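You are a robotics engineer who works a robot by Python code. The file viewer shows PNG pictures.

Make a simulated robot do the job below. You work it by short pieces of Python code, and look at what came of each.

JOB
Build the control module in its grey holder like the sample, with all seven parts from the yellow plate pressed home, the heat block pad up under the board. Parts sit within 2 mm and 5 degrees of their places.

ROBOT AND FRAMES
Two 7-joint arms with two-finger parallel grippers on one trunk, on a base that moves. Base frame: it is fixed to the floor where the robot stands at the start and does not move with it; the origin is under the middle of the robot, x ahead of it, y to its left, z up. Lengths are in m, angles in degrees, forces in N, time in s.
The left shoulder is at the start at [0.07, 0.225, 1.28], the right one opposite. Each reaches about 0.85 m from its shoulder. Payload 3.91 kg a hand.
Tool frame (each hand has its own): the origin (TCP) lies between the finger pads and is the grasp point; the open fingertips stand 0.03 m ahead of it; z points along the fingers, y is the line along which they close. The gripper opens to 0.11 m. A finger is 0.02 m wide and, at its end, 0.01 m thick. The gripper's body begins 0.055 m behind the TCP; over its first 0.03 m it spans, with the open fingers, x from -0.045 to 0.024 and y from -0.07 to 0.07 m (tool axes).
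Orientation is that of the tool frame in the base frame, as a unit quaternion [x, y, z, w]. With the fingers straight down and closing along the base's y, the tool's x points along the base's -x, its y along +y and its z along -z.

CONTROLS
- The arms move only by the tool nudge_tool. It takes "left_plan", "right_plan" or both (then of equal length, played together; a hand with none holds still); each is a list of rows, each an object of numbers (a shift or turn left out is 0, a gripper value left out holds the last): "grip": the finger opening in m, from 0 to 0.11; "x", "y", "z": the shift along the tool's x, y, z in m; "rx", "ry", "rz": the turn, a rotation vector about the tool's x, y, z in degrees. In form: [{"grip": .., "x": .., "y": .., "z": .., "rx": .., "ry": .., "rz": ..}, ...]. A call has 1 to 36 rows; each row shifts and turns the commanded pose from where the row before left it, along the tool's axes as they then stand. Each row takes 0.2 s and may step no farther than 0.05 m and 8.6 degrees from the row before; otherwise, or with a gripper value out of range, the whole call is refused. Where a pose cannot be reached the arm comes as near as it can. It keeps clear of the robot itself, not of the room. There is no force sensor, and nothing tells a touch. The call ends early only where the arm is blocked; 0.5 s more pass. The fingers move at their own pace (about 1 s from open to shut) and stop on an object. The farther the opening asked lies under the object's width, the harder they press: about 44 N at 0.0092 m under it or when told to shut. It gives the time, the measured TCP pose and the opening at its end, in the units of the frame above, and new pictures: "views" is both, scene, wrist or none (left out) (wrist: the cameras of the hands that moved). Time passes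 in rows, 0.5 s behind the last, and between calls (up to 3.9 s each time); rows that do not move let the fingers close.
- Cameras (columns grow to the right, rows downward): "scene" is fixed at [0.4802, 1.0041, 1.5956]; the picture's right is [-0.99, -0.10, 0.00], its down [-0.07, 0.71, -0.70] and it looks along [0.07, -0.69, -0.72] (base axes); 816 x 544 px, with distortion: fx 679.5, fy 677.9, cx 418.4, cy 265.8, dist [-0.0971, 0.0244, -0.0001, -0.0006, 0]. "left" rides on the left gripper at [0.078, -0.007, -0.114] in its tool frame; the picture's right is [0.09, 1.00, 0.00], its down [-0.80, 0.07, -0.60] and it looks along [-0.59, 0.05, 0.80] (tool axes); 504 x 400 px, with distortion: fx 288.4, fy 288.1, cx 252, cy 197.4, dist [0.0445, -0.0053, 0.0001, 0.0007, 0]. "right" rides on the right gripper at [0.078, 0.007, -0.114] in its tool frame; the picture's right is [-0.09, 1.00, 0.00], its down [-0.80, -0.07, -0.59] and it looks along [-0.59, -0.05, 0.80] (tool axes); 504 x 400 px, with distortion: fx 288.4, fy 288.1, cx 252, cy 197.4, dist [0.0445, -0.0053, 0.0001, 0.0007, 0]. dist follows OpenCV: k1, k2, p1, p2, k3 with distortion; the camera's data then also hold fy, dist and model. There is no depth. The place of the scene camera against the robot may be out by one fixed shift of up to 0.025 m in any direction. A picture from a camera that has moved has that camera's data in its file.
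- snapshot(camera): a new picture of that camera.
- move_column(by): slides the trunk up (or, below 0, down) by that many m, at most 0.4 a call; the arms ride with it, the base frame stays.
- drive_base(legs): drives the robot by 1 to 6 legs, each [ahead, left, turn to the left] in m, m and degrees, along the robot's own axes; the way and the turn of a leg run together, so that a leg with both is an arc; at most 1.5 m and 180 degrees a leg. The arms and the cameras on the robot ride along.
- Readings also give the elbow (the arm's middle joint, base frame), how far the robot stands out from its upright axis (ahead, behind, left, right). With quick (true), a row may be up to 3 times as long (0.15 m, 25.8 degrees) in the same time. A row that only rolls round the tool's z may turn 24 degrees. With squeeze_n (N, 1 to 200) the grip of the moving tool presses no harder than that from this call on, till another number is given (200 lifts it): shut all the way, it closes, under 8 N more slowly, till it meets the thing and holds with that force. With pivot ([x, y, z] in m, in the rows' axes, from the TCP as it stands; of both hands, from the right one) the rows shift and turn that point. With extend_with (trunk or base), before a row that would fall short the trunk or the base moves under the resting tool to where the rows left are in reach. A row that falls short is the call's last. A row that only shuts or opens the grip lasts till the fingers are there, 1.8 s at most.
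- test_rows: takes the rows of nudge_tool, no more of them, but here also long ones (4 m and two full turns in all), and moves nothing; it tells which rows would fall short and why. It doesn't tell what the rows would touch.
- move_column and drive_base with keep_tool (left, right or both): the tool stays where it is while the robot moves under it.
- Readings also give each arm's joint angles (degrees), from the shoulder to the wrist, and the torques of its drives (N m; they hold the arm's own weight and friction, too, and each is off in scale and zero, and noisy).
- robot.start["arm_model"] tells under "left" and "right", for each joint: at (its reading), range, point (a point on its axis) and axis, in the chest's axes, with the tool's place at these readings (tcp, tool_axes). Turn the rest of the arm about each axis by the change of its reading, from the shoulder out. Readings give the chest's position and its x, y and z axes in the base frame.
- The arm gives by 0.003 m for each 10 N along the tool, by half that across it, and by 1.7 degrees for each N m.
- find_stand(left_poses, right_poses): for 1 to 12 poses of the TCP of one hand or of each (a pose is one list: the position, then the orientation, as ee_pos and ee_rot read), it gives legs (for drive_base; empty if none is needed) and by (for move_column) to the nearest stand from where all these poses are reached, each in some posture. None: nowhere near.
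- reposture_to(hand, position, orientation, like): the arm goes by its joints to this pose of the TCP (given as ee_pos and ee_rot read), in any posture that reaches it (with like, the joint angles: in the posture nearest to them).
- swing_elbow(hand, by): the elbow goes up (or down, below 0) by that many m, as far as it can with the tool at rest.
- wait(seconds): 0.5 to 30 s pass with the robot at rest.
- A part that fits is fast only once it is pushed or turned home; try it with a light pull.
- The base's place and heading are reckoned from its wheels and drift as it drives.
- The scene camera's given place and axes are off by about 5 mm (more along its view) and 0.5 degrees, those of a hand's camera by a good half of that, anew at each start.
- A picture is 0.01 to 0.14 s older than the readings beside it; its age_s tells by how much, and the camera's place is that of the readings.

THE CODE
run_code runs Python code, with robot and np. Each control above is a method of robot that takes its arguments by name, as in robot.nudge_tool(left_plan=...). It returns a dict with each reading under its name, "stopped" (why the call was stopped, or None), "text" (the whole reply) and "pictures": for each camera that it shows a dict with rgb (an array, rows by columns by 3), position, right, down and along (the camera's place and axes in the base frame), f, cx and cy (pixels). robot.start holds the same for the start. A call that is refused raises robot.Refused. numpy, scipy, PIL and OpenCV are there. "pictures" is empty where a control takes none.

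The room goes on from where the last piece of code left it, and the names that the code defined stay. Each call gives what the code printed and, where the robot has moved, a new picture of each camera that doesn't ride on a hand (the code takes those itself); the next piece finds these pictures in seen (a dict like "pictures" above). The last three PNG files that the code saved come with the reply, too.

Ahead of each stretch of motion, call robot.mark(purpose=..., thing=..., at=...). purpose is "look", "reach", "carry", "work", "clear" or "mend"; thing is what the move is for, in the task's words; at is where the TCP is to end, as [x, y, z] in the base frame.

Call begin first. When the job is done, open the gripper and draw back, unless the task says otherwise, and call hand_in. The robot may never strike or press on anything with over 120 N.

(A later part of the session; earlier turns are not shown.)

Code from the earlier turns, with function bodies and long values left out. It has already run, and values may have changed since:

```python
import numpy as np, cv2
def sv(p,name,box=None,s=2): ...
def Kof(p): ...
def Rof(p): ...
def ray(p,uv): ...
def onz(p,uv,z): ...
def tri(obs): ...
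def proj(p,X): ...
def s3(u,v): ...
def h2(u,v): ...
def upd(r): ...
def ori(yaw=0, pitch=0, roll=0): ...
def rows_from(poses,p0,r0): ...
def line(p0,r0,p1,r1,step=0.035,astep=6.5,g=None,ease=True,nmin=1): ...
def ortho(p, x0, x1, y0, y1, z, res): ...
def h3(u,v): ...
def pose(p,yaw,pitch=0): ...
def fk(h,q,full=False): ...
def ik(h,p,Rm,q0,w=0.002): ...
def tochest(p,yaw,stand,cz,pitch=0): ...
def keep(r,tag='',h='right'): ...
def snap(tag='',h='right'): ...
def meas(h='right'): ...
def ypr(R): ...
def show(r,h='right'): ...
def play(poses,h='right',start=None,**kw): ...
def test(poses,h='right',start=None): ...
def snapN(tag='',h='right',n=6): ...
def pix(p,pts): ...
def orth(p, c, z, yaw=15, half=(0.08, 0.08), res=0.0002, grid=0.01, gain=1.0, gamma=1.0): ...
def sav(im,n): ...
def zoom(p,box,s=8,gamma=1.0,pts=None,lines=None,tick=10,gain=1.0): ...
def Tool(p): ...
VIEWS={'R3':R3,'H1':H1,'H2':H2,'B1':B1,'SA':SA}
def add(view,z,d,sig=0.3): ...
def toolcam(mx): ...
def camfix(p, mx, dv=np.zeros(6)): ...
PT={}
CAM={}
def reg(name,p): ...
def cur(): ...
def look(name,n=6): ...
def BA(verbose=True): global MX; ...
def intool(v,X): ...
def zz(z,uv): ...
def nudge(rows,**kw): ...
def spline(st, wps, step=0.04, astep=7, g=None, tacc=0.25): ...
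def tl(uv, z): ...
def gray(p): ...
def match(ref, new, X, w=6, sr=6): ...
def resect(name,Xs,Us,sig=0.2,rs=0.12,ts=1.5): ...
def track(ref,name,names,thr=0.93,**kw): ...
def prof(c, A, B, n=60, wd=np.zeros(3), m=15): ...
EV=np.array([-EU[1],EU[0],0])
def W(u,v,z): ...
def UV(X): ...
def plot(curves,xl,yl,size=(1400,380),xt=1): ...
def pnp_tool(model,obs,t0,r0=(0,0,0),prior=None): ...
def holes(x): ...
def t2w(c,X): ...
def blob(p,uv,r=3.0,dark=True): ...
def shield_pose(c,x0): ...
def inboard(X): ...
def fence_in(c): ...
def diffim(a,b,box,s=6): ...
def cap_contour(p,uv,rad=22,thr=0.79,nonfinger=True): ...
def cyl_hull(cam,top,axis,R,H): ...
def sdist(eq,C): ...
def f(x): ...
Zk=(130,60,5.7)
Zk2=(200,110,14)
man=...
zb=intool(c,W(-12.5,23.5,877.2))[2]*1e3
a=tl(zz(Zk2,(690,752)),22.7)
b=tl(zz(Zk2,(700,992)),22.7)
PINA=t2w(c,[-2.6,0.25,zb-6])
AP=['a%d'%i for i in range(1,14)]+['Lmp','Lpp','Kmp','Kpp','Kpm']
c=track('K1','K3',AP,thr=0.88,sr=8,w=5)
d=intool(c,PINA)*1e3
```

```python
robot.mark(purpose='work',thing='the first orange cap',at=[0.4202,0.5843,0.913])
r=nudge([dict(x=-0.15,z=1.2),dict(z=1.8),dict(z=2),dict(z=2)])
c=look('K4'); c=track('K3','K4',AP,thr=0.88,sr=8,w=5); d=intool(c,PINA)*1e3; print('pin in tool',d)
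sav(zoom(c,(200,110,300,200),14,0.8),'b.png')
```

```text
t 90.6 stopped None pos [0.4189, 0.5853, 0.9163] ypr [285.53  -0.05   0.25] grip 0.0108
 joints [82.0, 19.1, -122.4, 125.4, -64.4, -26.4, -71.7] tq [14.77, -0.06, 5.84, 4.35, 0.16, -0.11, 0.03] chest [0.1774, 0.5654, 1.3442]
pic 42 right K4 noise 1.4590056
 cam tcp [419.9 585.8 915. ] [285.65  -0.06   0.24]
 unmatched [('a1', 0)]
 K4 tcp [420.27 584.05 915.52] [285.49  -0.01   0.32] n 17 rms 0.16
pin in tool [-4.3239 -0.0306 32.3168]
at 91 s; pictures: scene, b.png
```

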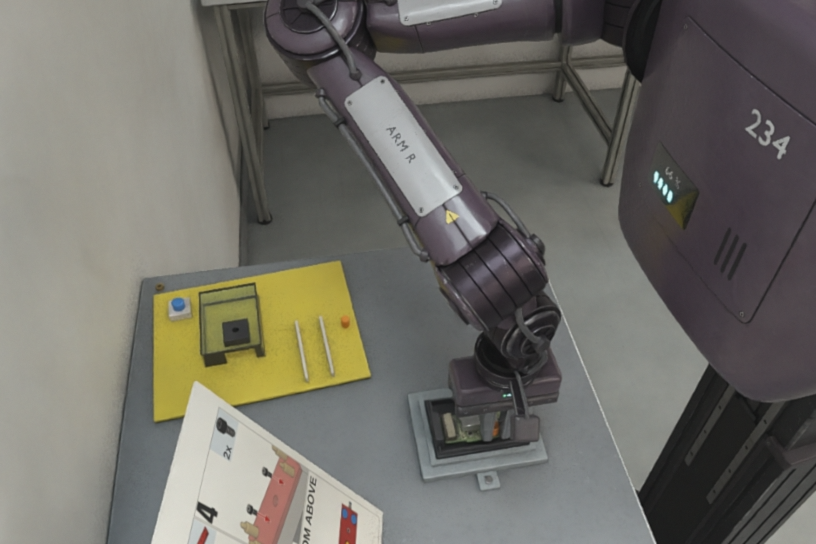

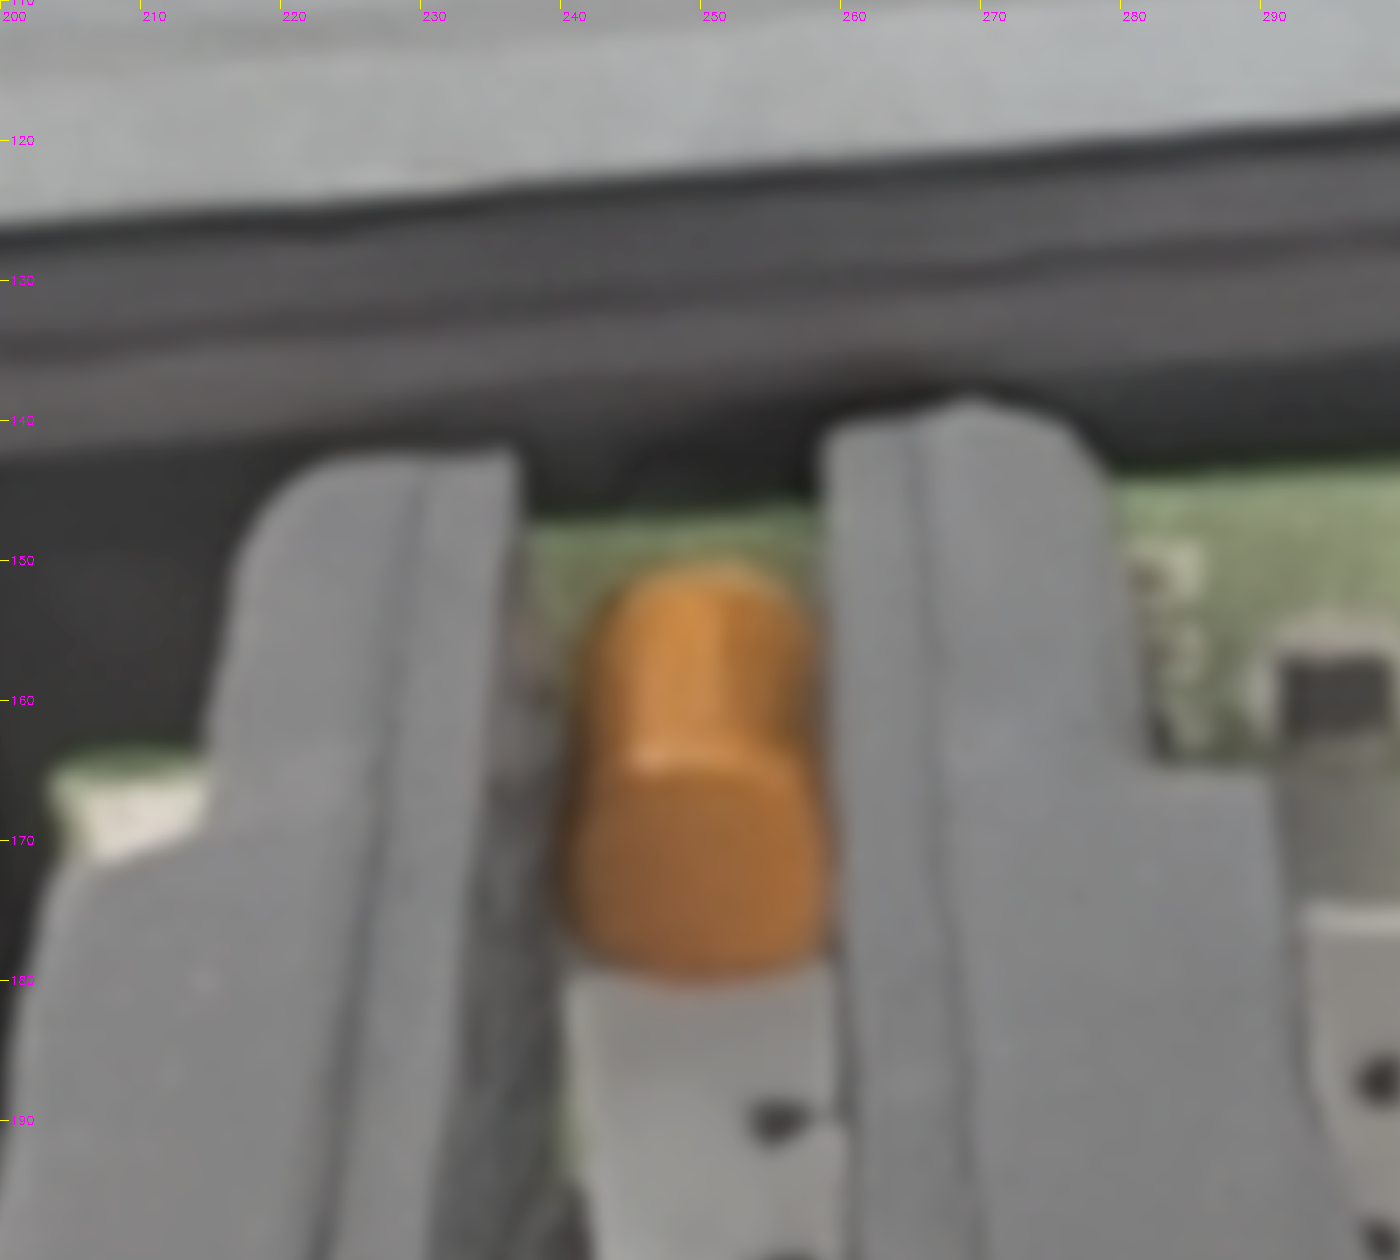

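```python
r=nudge([dict(z=2),dict(z=2.5),dict(z=2.6),dict(z=2.5),{}])
c=look('K5'); c=track('K4','K5',AP,thr=0.88,sr=8,w=5); d=intool(c,PINA)*1e3; print('pin in tool',d)
sav(zoom(c,(200,110,300,200),14,0.8),'b.png')
```

```text
t 91.7 stopped None pos [0.4211, 0.5844, 0.9111] ypr [285.85   0.21   0.3 ] grip 0.0108
 joints [81.4, 18.7, -122.7, 124.2, -64.2, -26.5, -72.4] tq [12.24, -0.86, 4.4, 1.19, 1.36, -0.27, 0.08] chest [0.1772, 0.5648, 1.3449]
pic 43 right K5 noise 3.044208
 cam tcp [419.7 585.6 909.5] [285.64   0.24   0.31]
 K5 tcp [420.51 583.8  911.18] [285.66   0.21   0.27] n 18 rms 0.25
pin in tool [-3.9057 -0.158  27.9947]
at 92 s; pictures: scene, b.png
```

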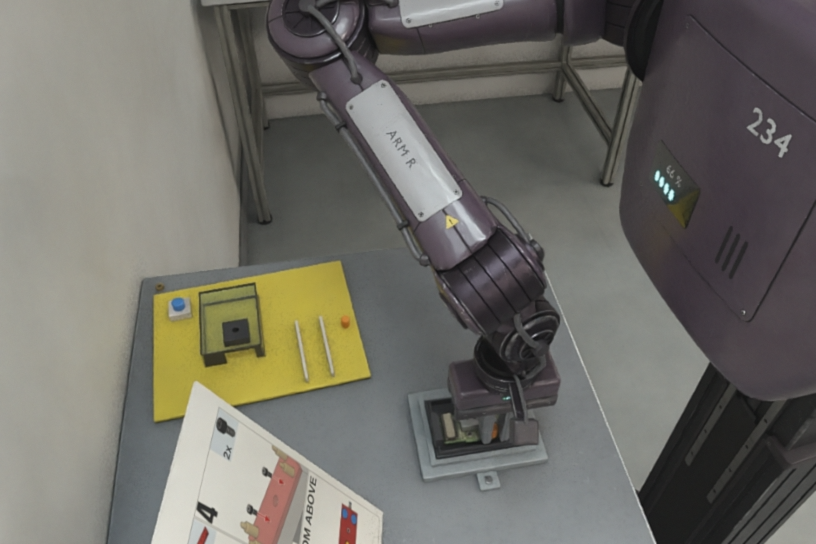

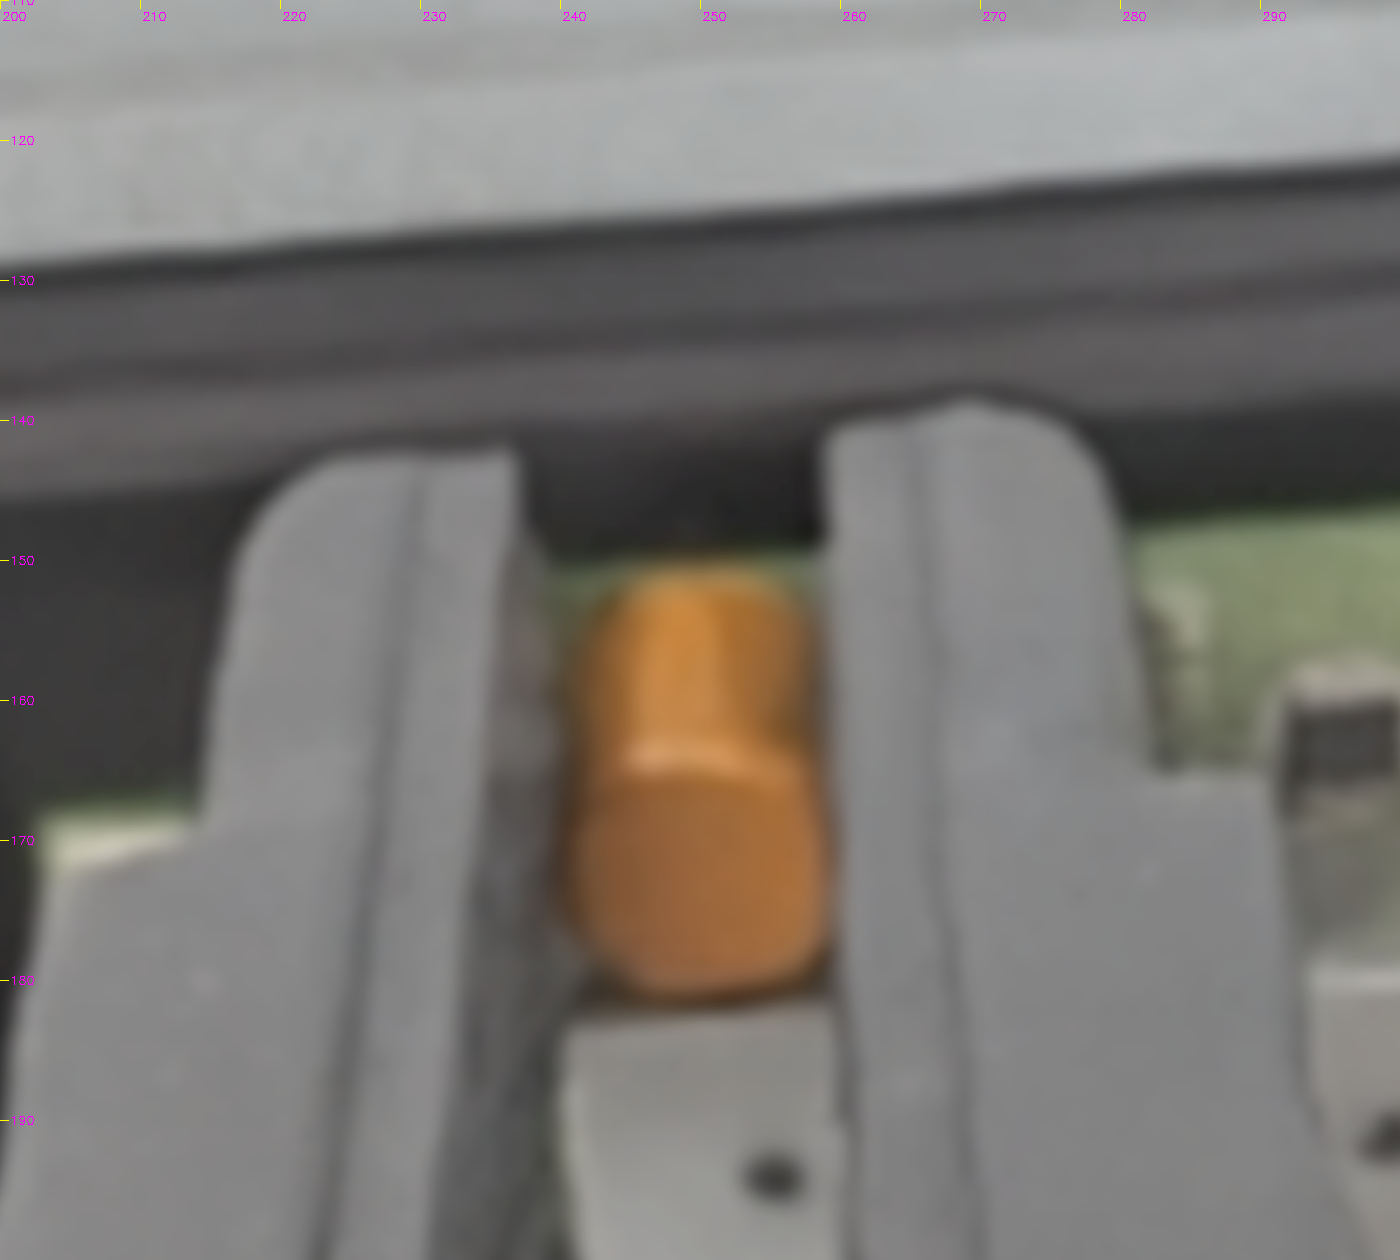

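```python
r=nudge([dict(z=2.4),{}])
c=look('K6'); c=track('K5','K6',AP,thr=0.88,sr=8,w=5); print('pin in tool',intool(c,PINA)*1e3)
r=nudge([dict(z=-4),dict(z=-3.7),dict(z=-2.4),{}])
c=look('K7'); c=track('K6','K7',AP,thr=0.88,sr=8,w=5); print('pin in tool',intool(c,PINA)*1e3)
sav(diffim(CAM['K6'],c,(130,60,400,240),5.5),'b.png')
```

```text
t 92.2 stopped None pos [0.4211, 0.5845, 0.911] ypr [285.69   0.3    0.37] grip 0.0108
 joints [81.4, 18.6, -122.7, 124.1, -64.2, -26.4, -72.4] tq [9.83, -0.87, 3.05, -0.8, 1.64, -0.45, 0.07] chest [0.177, 0.5646, 1.3448]
pic 44 right K6 noise 4.614997
 cam tcp [419.7 585.6 909.3] [285.68   0.28   0.32]
 K6 tcp [420.42 583.88 911.14] [285.67   0.27   0.31] n 18 rms 0.06
pin in tool [-3.9746 -0.1125 27.9551]
t 93.1 stopped None pos [0.4213, 0.5844, 0.9128] ypr [285.69   0.18   0.14] grip 0.0108
 joints [81.7, 18.9, -122.4, 124.8, -64.4, -26.3, -72.0] tq [15.91, -0.97, 7.52, 5.09, 0.68, -0.29, 0.1] chest [0.1778, 0.5656, 1.3436]
pic 45 right K7 noise 3.4000344
 cam tcp [420.7 584.3 913. ] [285.55   0.08   0.18]
 K7 tcp [420.32 583.77 911.23] [285.55   0.08   0.27] n 18 rms 0.13
pin in tool [-3.9935  0.0413 28.0324]
at 93 s; pictures: scene, b.png
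```

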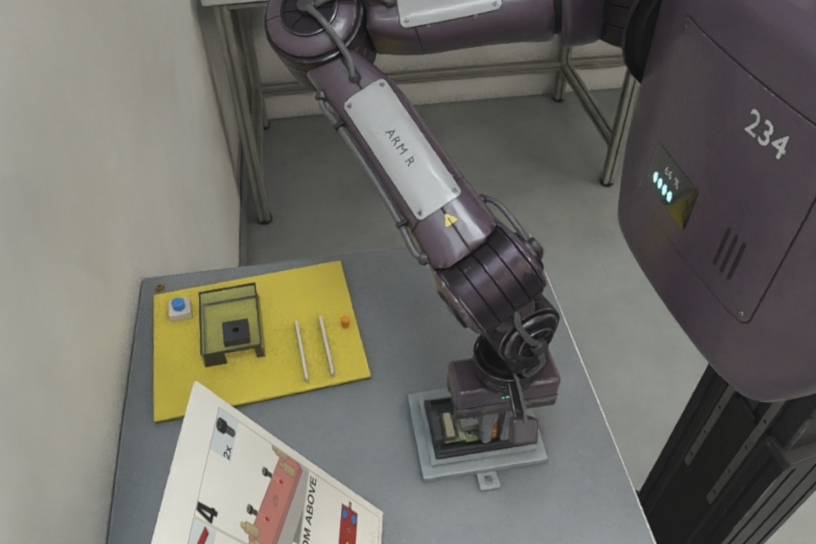

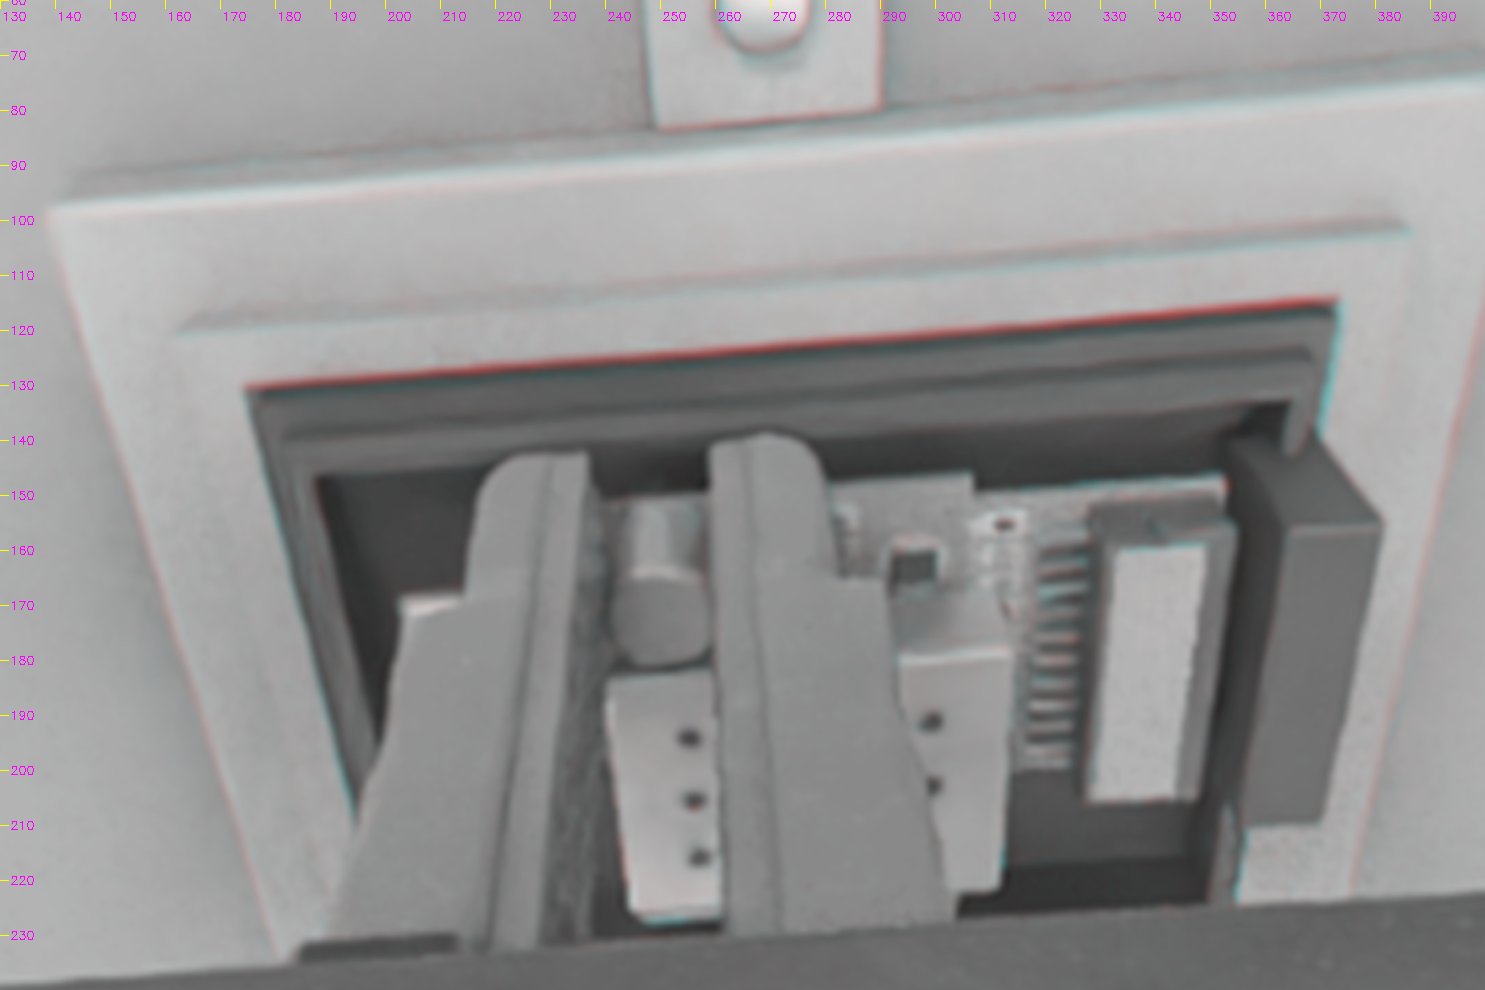

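```python
r=nudge([dict(z=1.6),dict(z=1.4)])
robot.mark(purpose='clear',thing='the first orange cap',at=[0.4203,0.5838,0.935])
r=nudge([dict(grip=20),dict(z=-5),dict(z=-10),dict(z=-10)])
c=look('K8'); c=track('K1','K8',AP,thr=0.88,sr=8,w=5)
reg('K8o',VIEWS['K8']); track('K1','K8o',['Omp','Opp','Pmp'],sr=8)
sav(zoom(c,(130,60,390,240),5.7,0.7),'a.png')
st=(c['ttcp'],c['tR'])
Rt=ori(285);tgt=PT['cap1']*[1,1,0]+[0,0,0.906]-EV*0.0052
poses=spline(st,[(st[0]+[0.01,-0.01,0.025],ori(285),285),(tgt+[0,0,0.05],Rt,285),(tgt,Rt,285)],g=0.022)
if test(poses,start=st):
    robot.mark(purpose='reach',thing='the second orange cap',at=[float(tgt[0]),float(tgt[1]),0.891])
    r=play(poses,start=st); c=look('M1'); sav(zoom(c,(190,90,310,210),12,0.9),'b.png'); sv(c,'c.png',s=3)
```

```text
t 93.8 stopped None pos [0.4205, 0.5838, 0.9109] ypr [285.69   0.11   0.23] grip 0.0108
 joints [81.4, 18.8, -122.6, 124.4, -64.2, -26.6, -72.3] tq [14.7, -0.92, 7.13, 4.05, 1.04, -0.25, 0.07] chest [0.1775, 0.5654, 1.3439]
t 95.4 stopped None pos [0.42, 0.5839, 0.9377] ypr [284.95   0.04   0.32] grip 0.0198
 joints [84.3, 19.7, -120.0, 128.3, -67.4, -24.0, -68.4] tq [15.44, -0.03, 6.09, 4.09, -0.09, -0.04, 0.08] chest [0.1773, 0.566, 1.3438]
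pic 46 right K8 noise 2.0291908
 cam tcp [421.2 583.6 935.6] [285.05   0.08   0.3 ]
 unmatched [('a12', 0.59), ('a13', 0)]
 K8 tcp [420.51 583.46 936.01] [284.99   0.11   0.29] n 16 rms 0.35
 K8o tcp [420.24 583.79 936.1 ] [284.97   0.07   0.31] n 3 rms 0.04
every row is in reach
t 98.1 stopped None pos [0.6287, 0.415, 0.9032] ypr [285.69   0.12  -0.34] grip 0.0219
 joints [87.7, 64.3, -123.6, 110.5, -56.5, -12.7, -131.5] tq [15.42, 0.61, 6.74, 2.4, -0.05, -0.16, 0.1] chest [0.178, 0.5646, 1.3426]
pic 47 right M1 noise 1.8721033
 cam tcp [627.4 414.7 902.7] [285.48   0.05  -0.41]
at 98 s; pictures: scene, a.png, b.png, c.png
```

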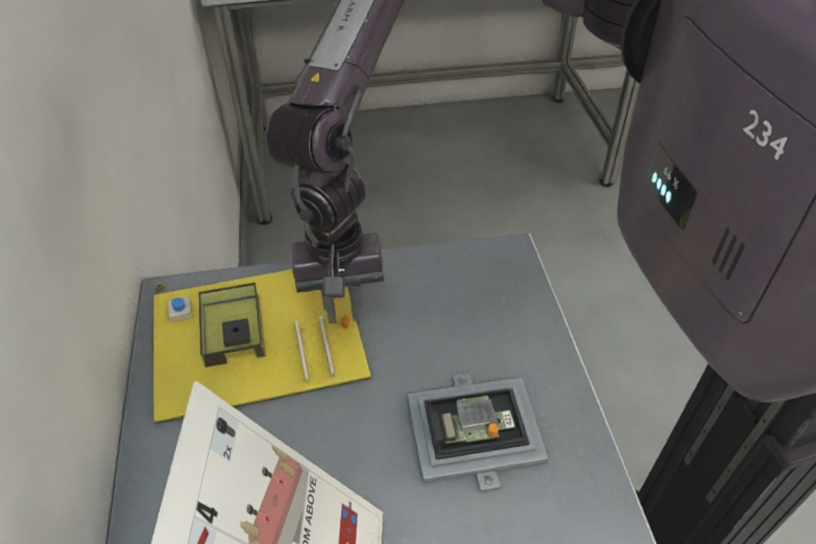

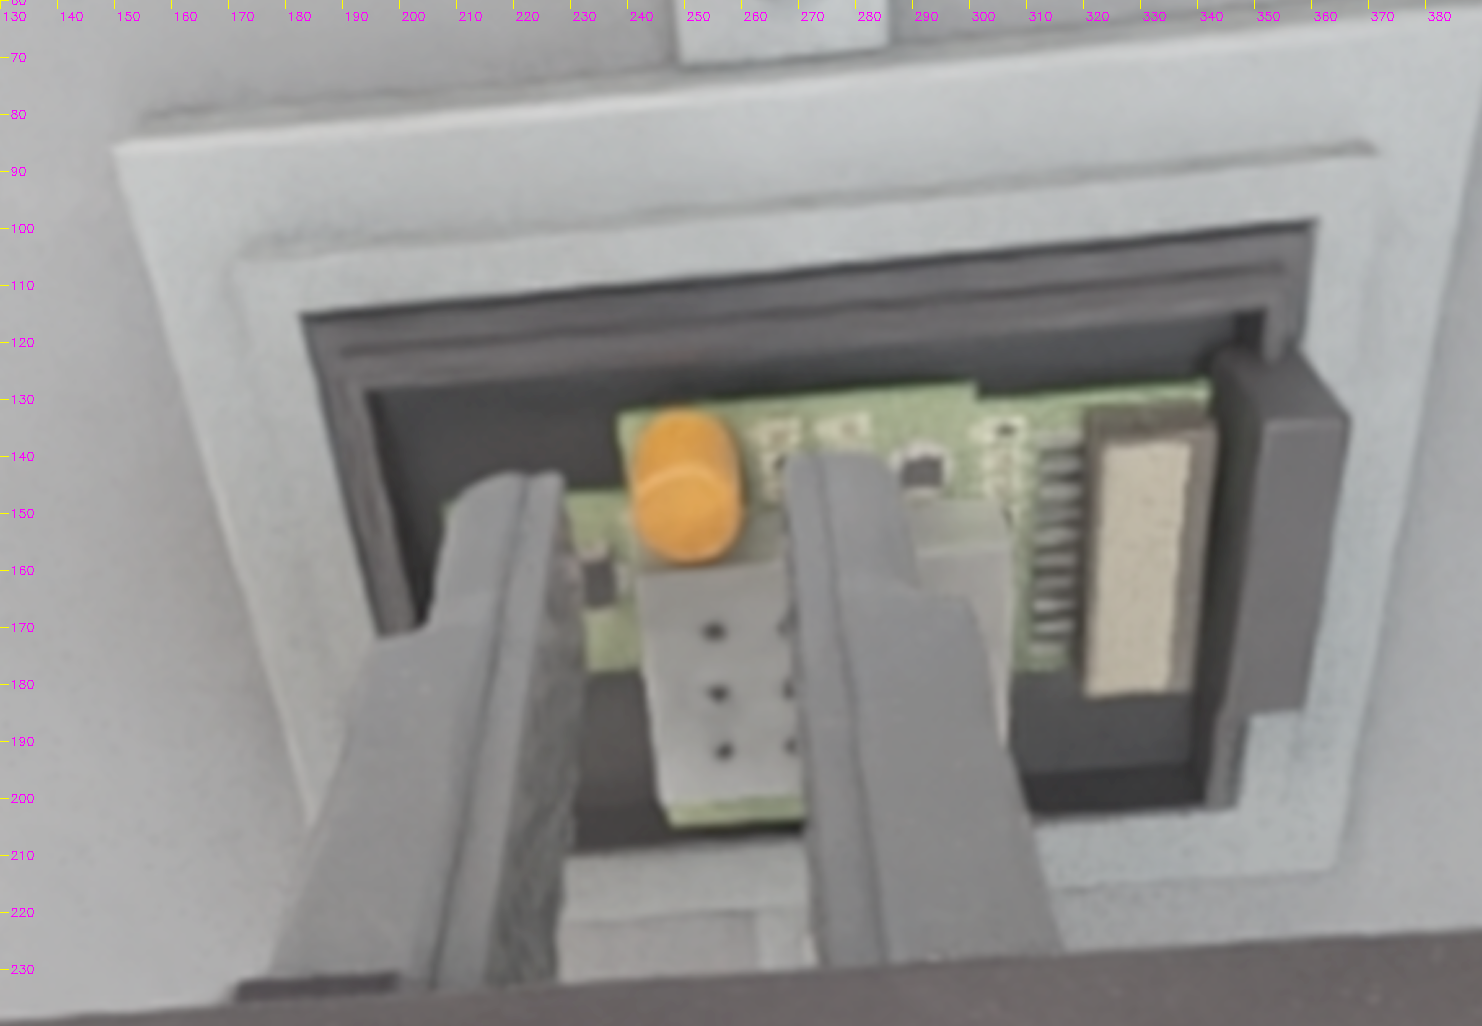

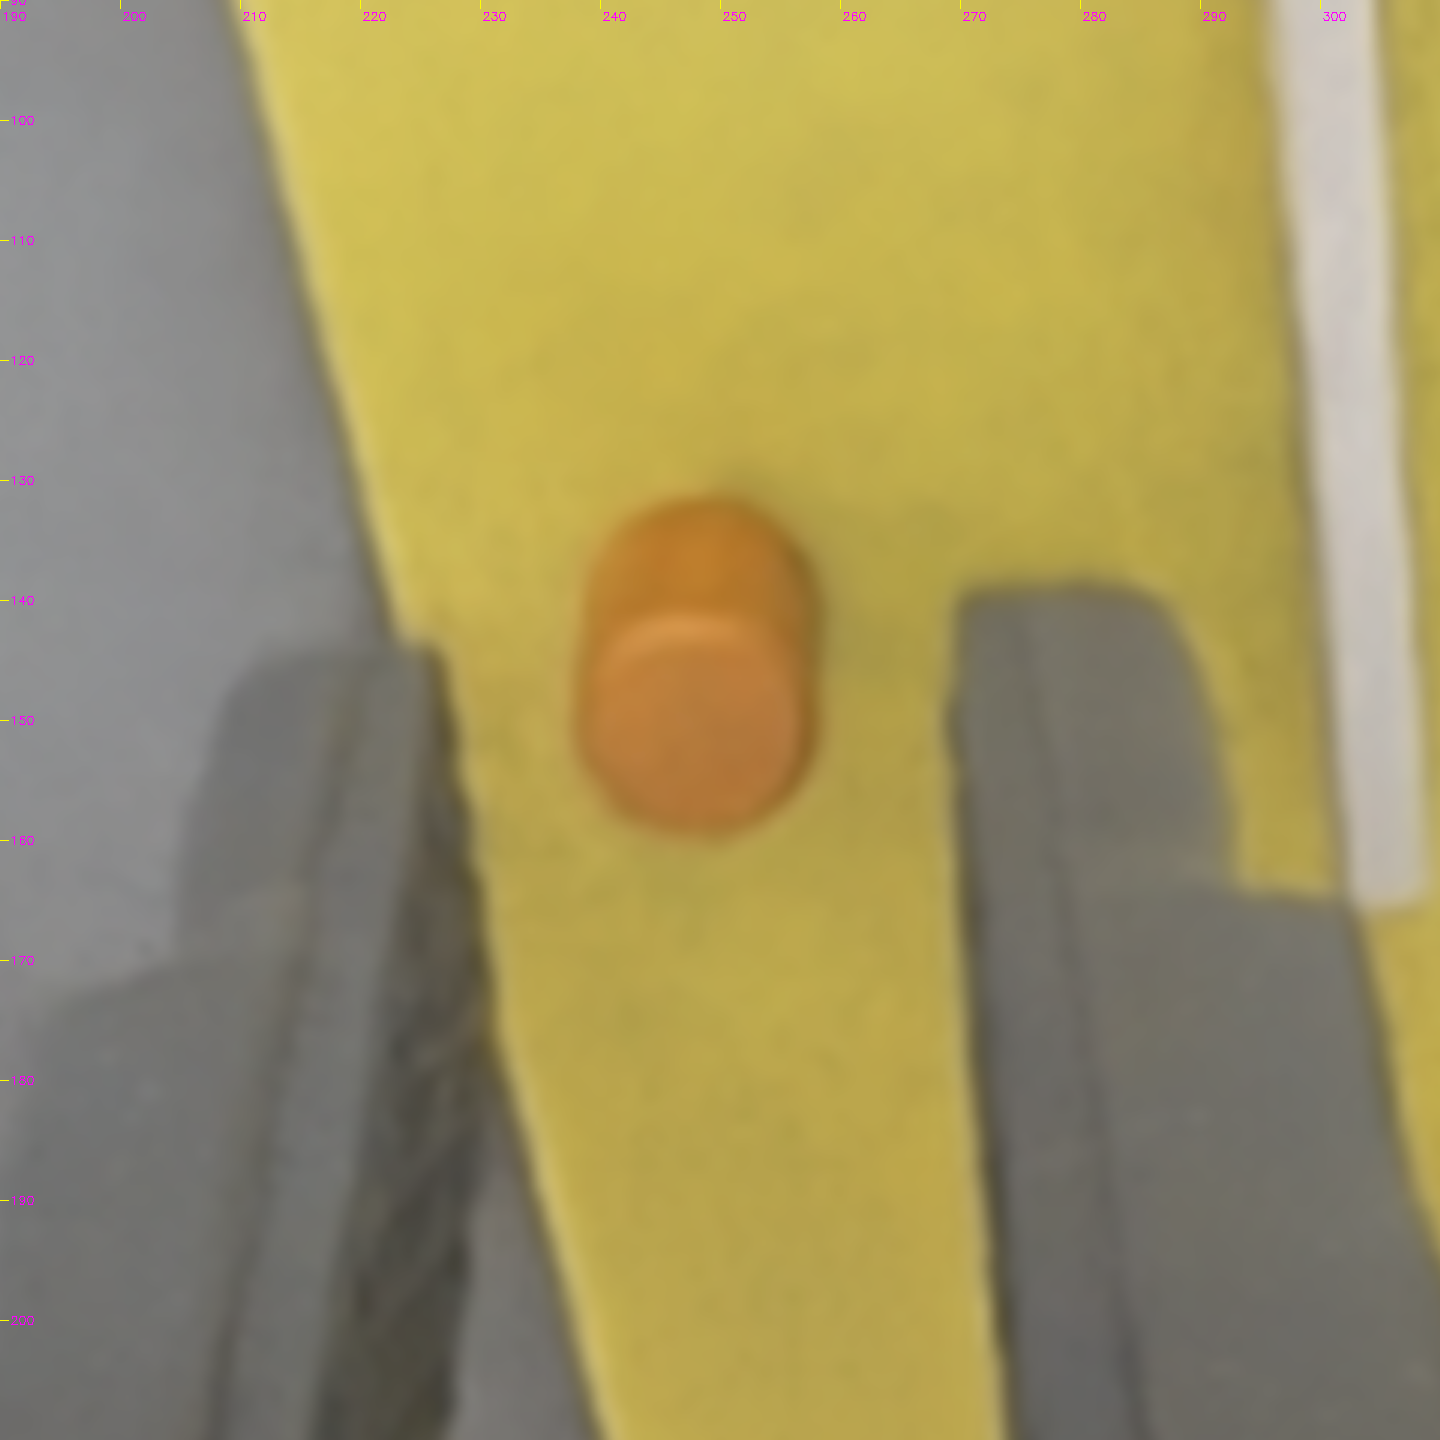

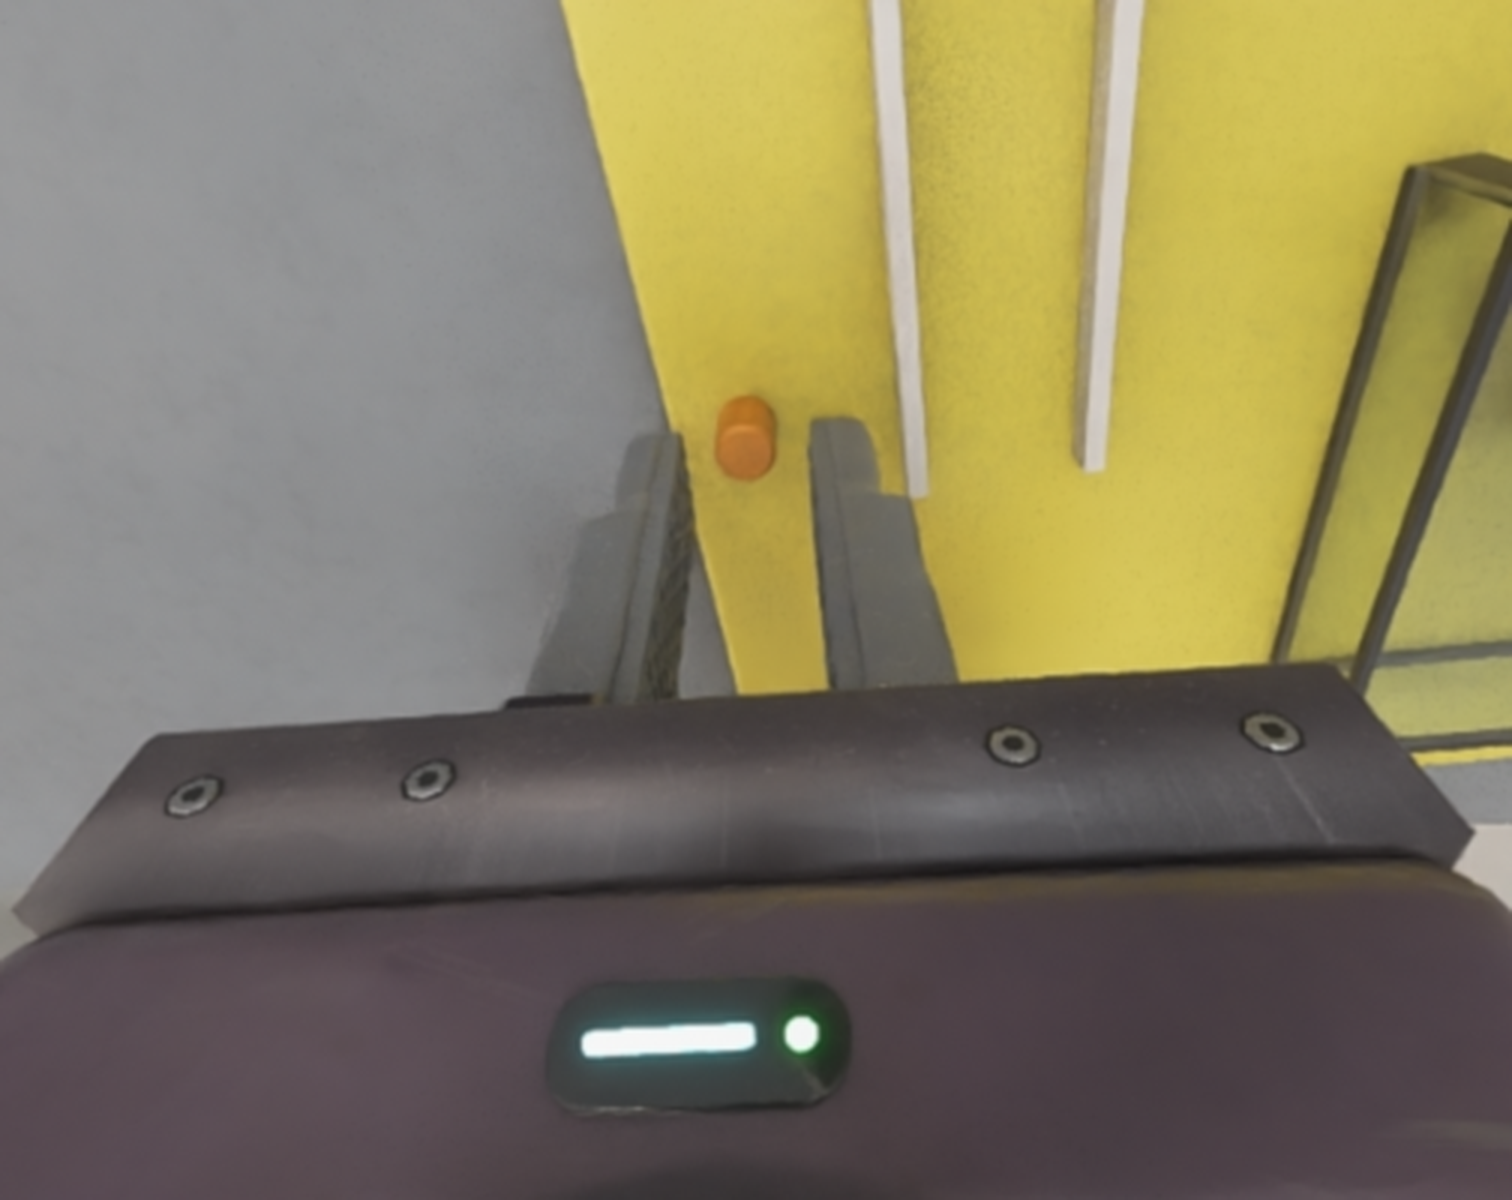

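```python
Zm=(190,90,12)
z=35.4
a=tl(zz(Zm,(695,612)),z);b=tl(zz(Zm,(705,845)),z);l=tl(zz(Zm,(577,725)),z);rr=tl(zz(Zm,(820,725)),z)
ctr=np.array([(a[0]+b[0])/2,(l[1]+rr[1])/2]);print(ctr,a[0]-b[0],rr[1]-l[1],intool('M1',PT['cap1'])*1e3)
dx=ctr[0]-5.2
r=nudge([dict(x=dx*0.7,y=ctr[1]*0.7,z=1.5,rx=-0.2),dict(x=dx*0.3,y=ctr[1]*0.3,z=4.5,rx=-0.15),dict(z=4.3),dict(z=2.2),{},dict(grip=0)],squeeze_n=38)
c=look('M2'); sav(zoom(c,(190,90,310,210),12,0.9),'a.png')
```

```text
[ 1.5752 -0.5757] 12.313604210039477 11.52769270910862 [ 1.942   0.5929 34.8918]
t 100.3 stopped None pos [0.6295, 0.4102, 0.8922] ypr [285.53  -0.02  -0.16] grip 0.0109
 joints [86.2, 64.2, -124.1, 109.1, -54.4, -13.0, -132.9] tq [14.77, 0.75, 6.64, 1.74, -0.01, -0.04, 0.03] chest [0.1781, 0.5646, 1.3426]
pic 48 right M2 noise 3.135857
 cam tcp [628.4 410.8 891.4] [285.48  -0.06  -0.22]
at 100 s; pictures: scene, a.png
```

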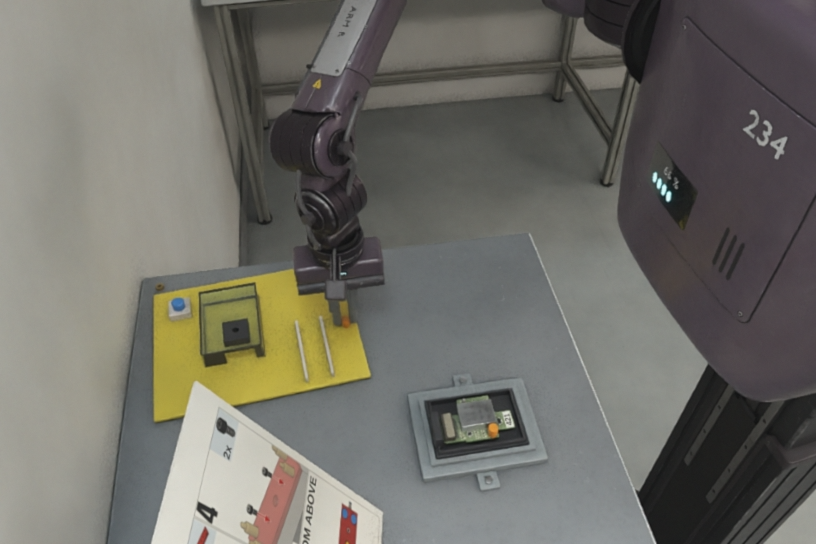

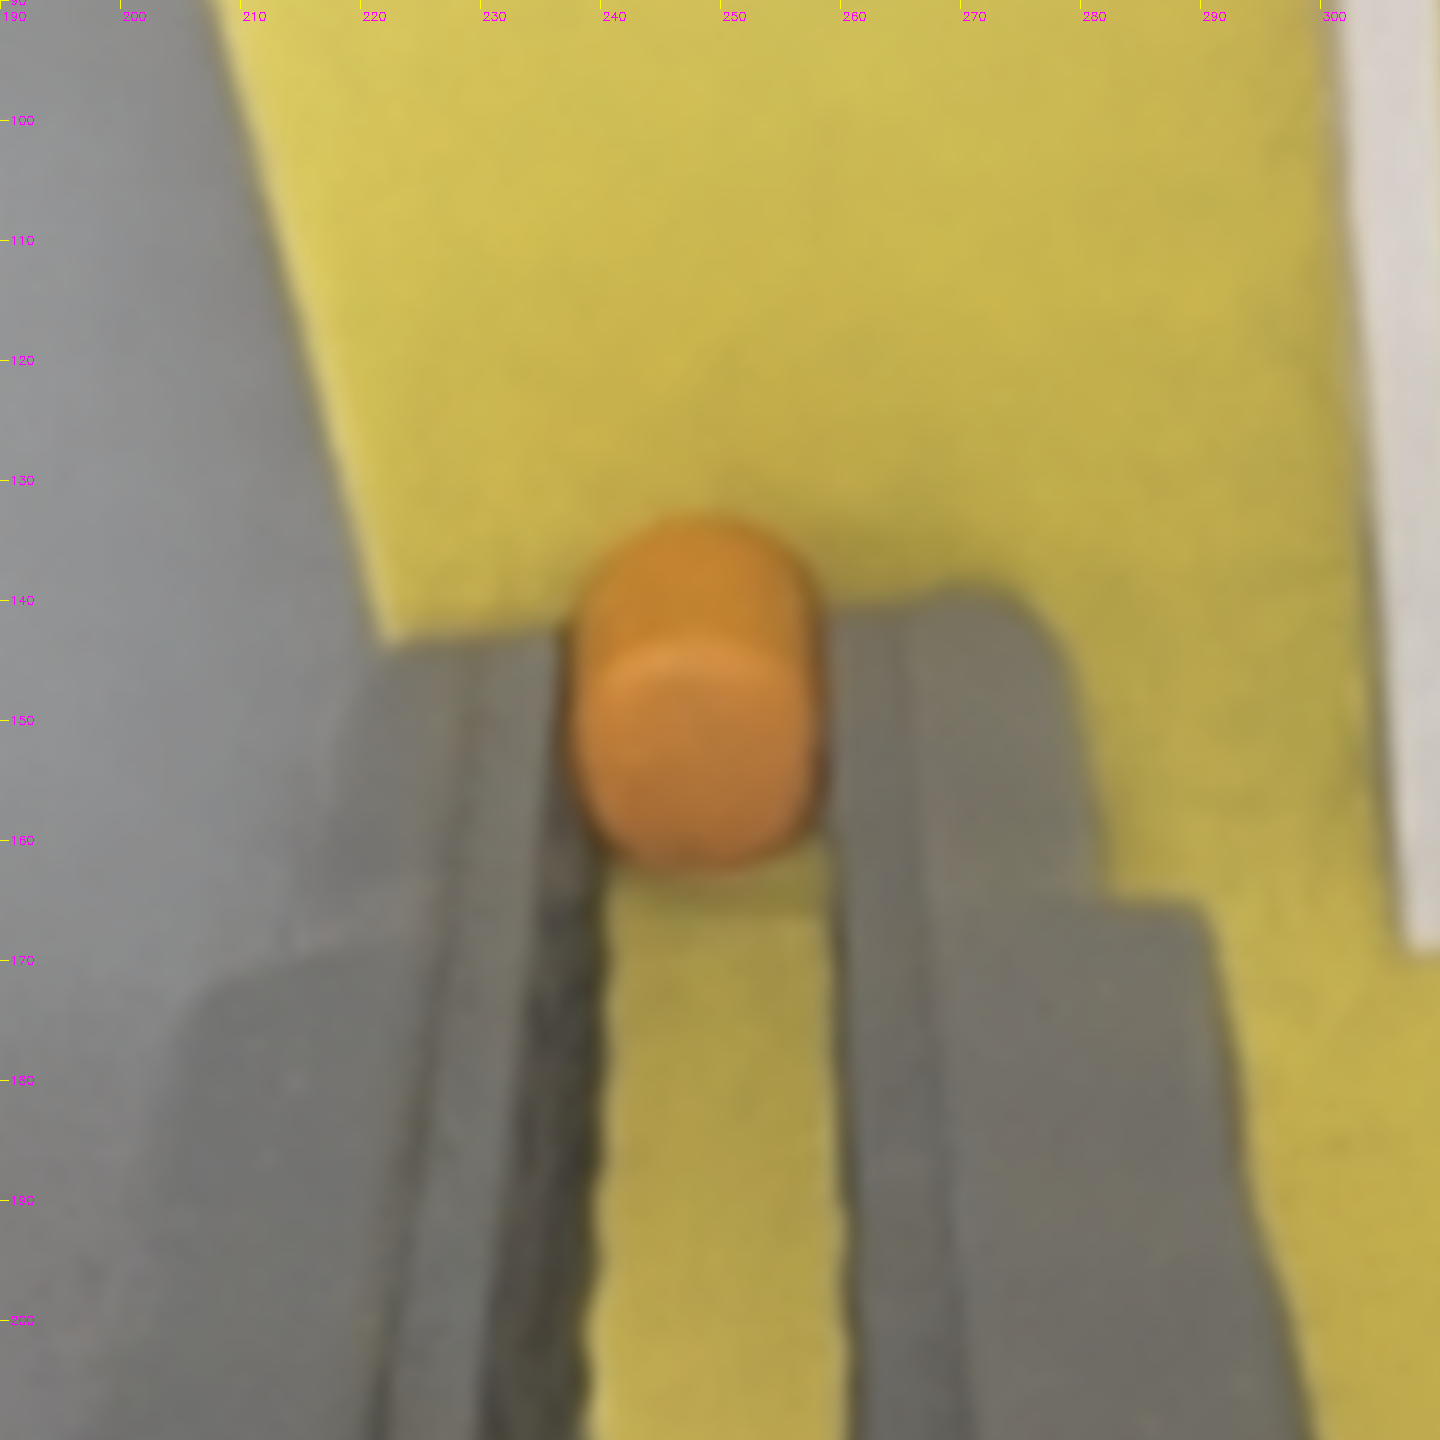

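```python
Reff=tl(zz(Zk2,(705,568)),34.0)[0]+3.95;print('Reff',Reff)
for zb_ in (33.5,34.3,35.1):
    a=tl(zz(Zm,(695,640)),zb_-12);b=tl(zz(Zm,(695,878)),zb_-12)
    print(zb_,tl(zz(Zm,(700,513)),zb_)-[Reff,0,0],(a+b)/2,a[0]-b[0])
a=tl(zz(Zk2,(690,745)),22);b=tl(zz(Zk2,(700,992)),22);print('first cap top',(a+b)/2,a[0]-b[0])
st=cur()
pB=(PT['pinB']+PT['baseB'])/2
Rt=ori(285.1);tgt=np.r_[pB[:2],0.931]-Rt.apply([0.0062,0,0])
poses=spline(st,[(st[0]+[0,0,0.06],ori(285),285),(tgt+[0,0,0.03],Rt,285.1),(tgt,Rt,285.1)],step=0.04,astep=6.5)
if test(poses,start=st):
    robot.mark(purpose='carry',thing='the second orange cap',at=[float(tgt[0]),float(tgt[1]),0.9115])
    r=play(poses,start=st); c=look('N1'); sav(zoom(c,(110,0,370,180),5.7,0.7),'a.png'); sav(zoom(c,(200,85,300,175),14,0.8),'b.png')
```

```text
Reff 6.370403017993844
33.5 [ 7.0638  0.6221 33.5   ] [ 7.2703 -0.0476 21.5   ] 11.499622587089505
34.3 [ 6.7118  0.5792 34.3   ] [ 6.8503 -0.0983 22.3   ] 11.567924331586292
35.1 [ 6.3597  0.5362 35.1   ] [ 6.4303 -0.1491 23.1   ] 11.63622607608307
first cap top [-4.4949 -0.2369 22.    ] 11.277096084996122
every row is in reach
t 102.7 stopped None pos [0.46, 0.5352, 0.9305] ypr [284.95  -0.12   0.34] grip 0.0109
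 joints [80.7, 37.6, -119.5, 129.6, -65.8, -28.1, -85.7] tq [13.88, 0.06, 5.58, 4.81, 0.14, -0.19, 0.04] chest [0.1787, 0.5649, 1.3505]
pic 49 right N1 noise 2.6792011
 cam tcp [460.8 535.3 929.6] [284.84  -0.14   0.32]
at 103 s; pictures: scene, a.png, b.png
```

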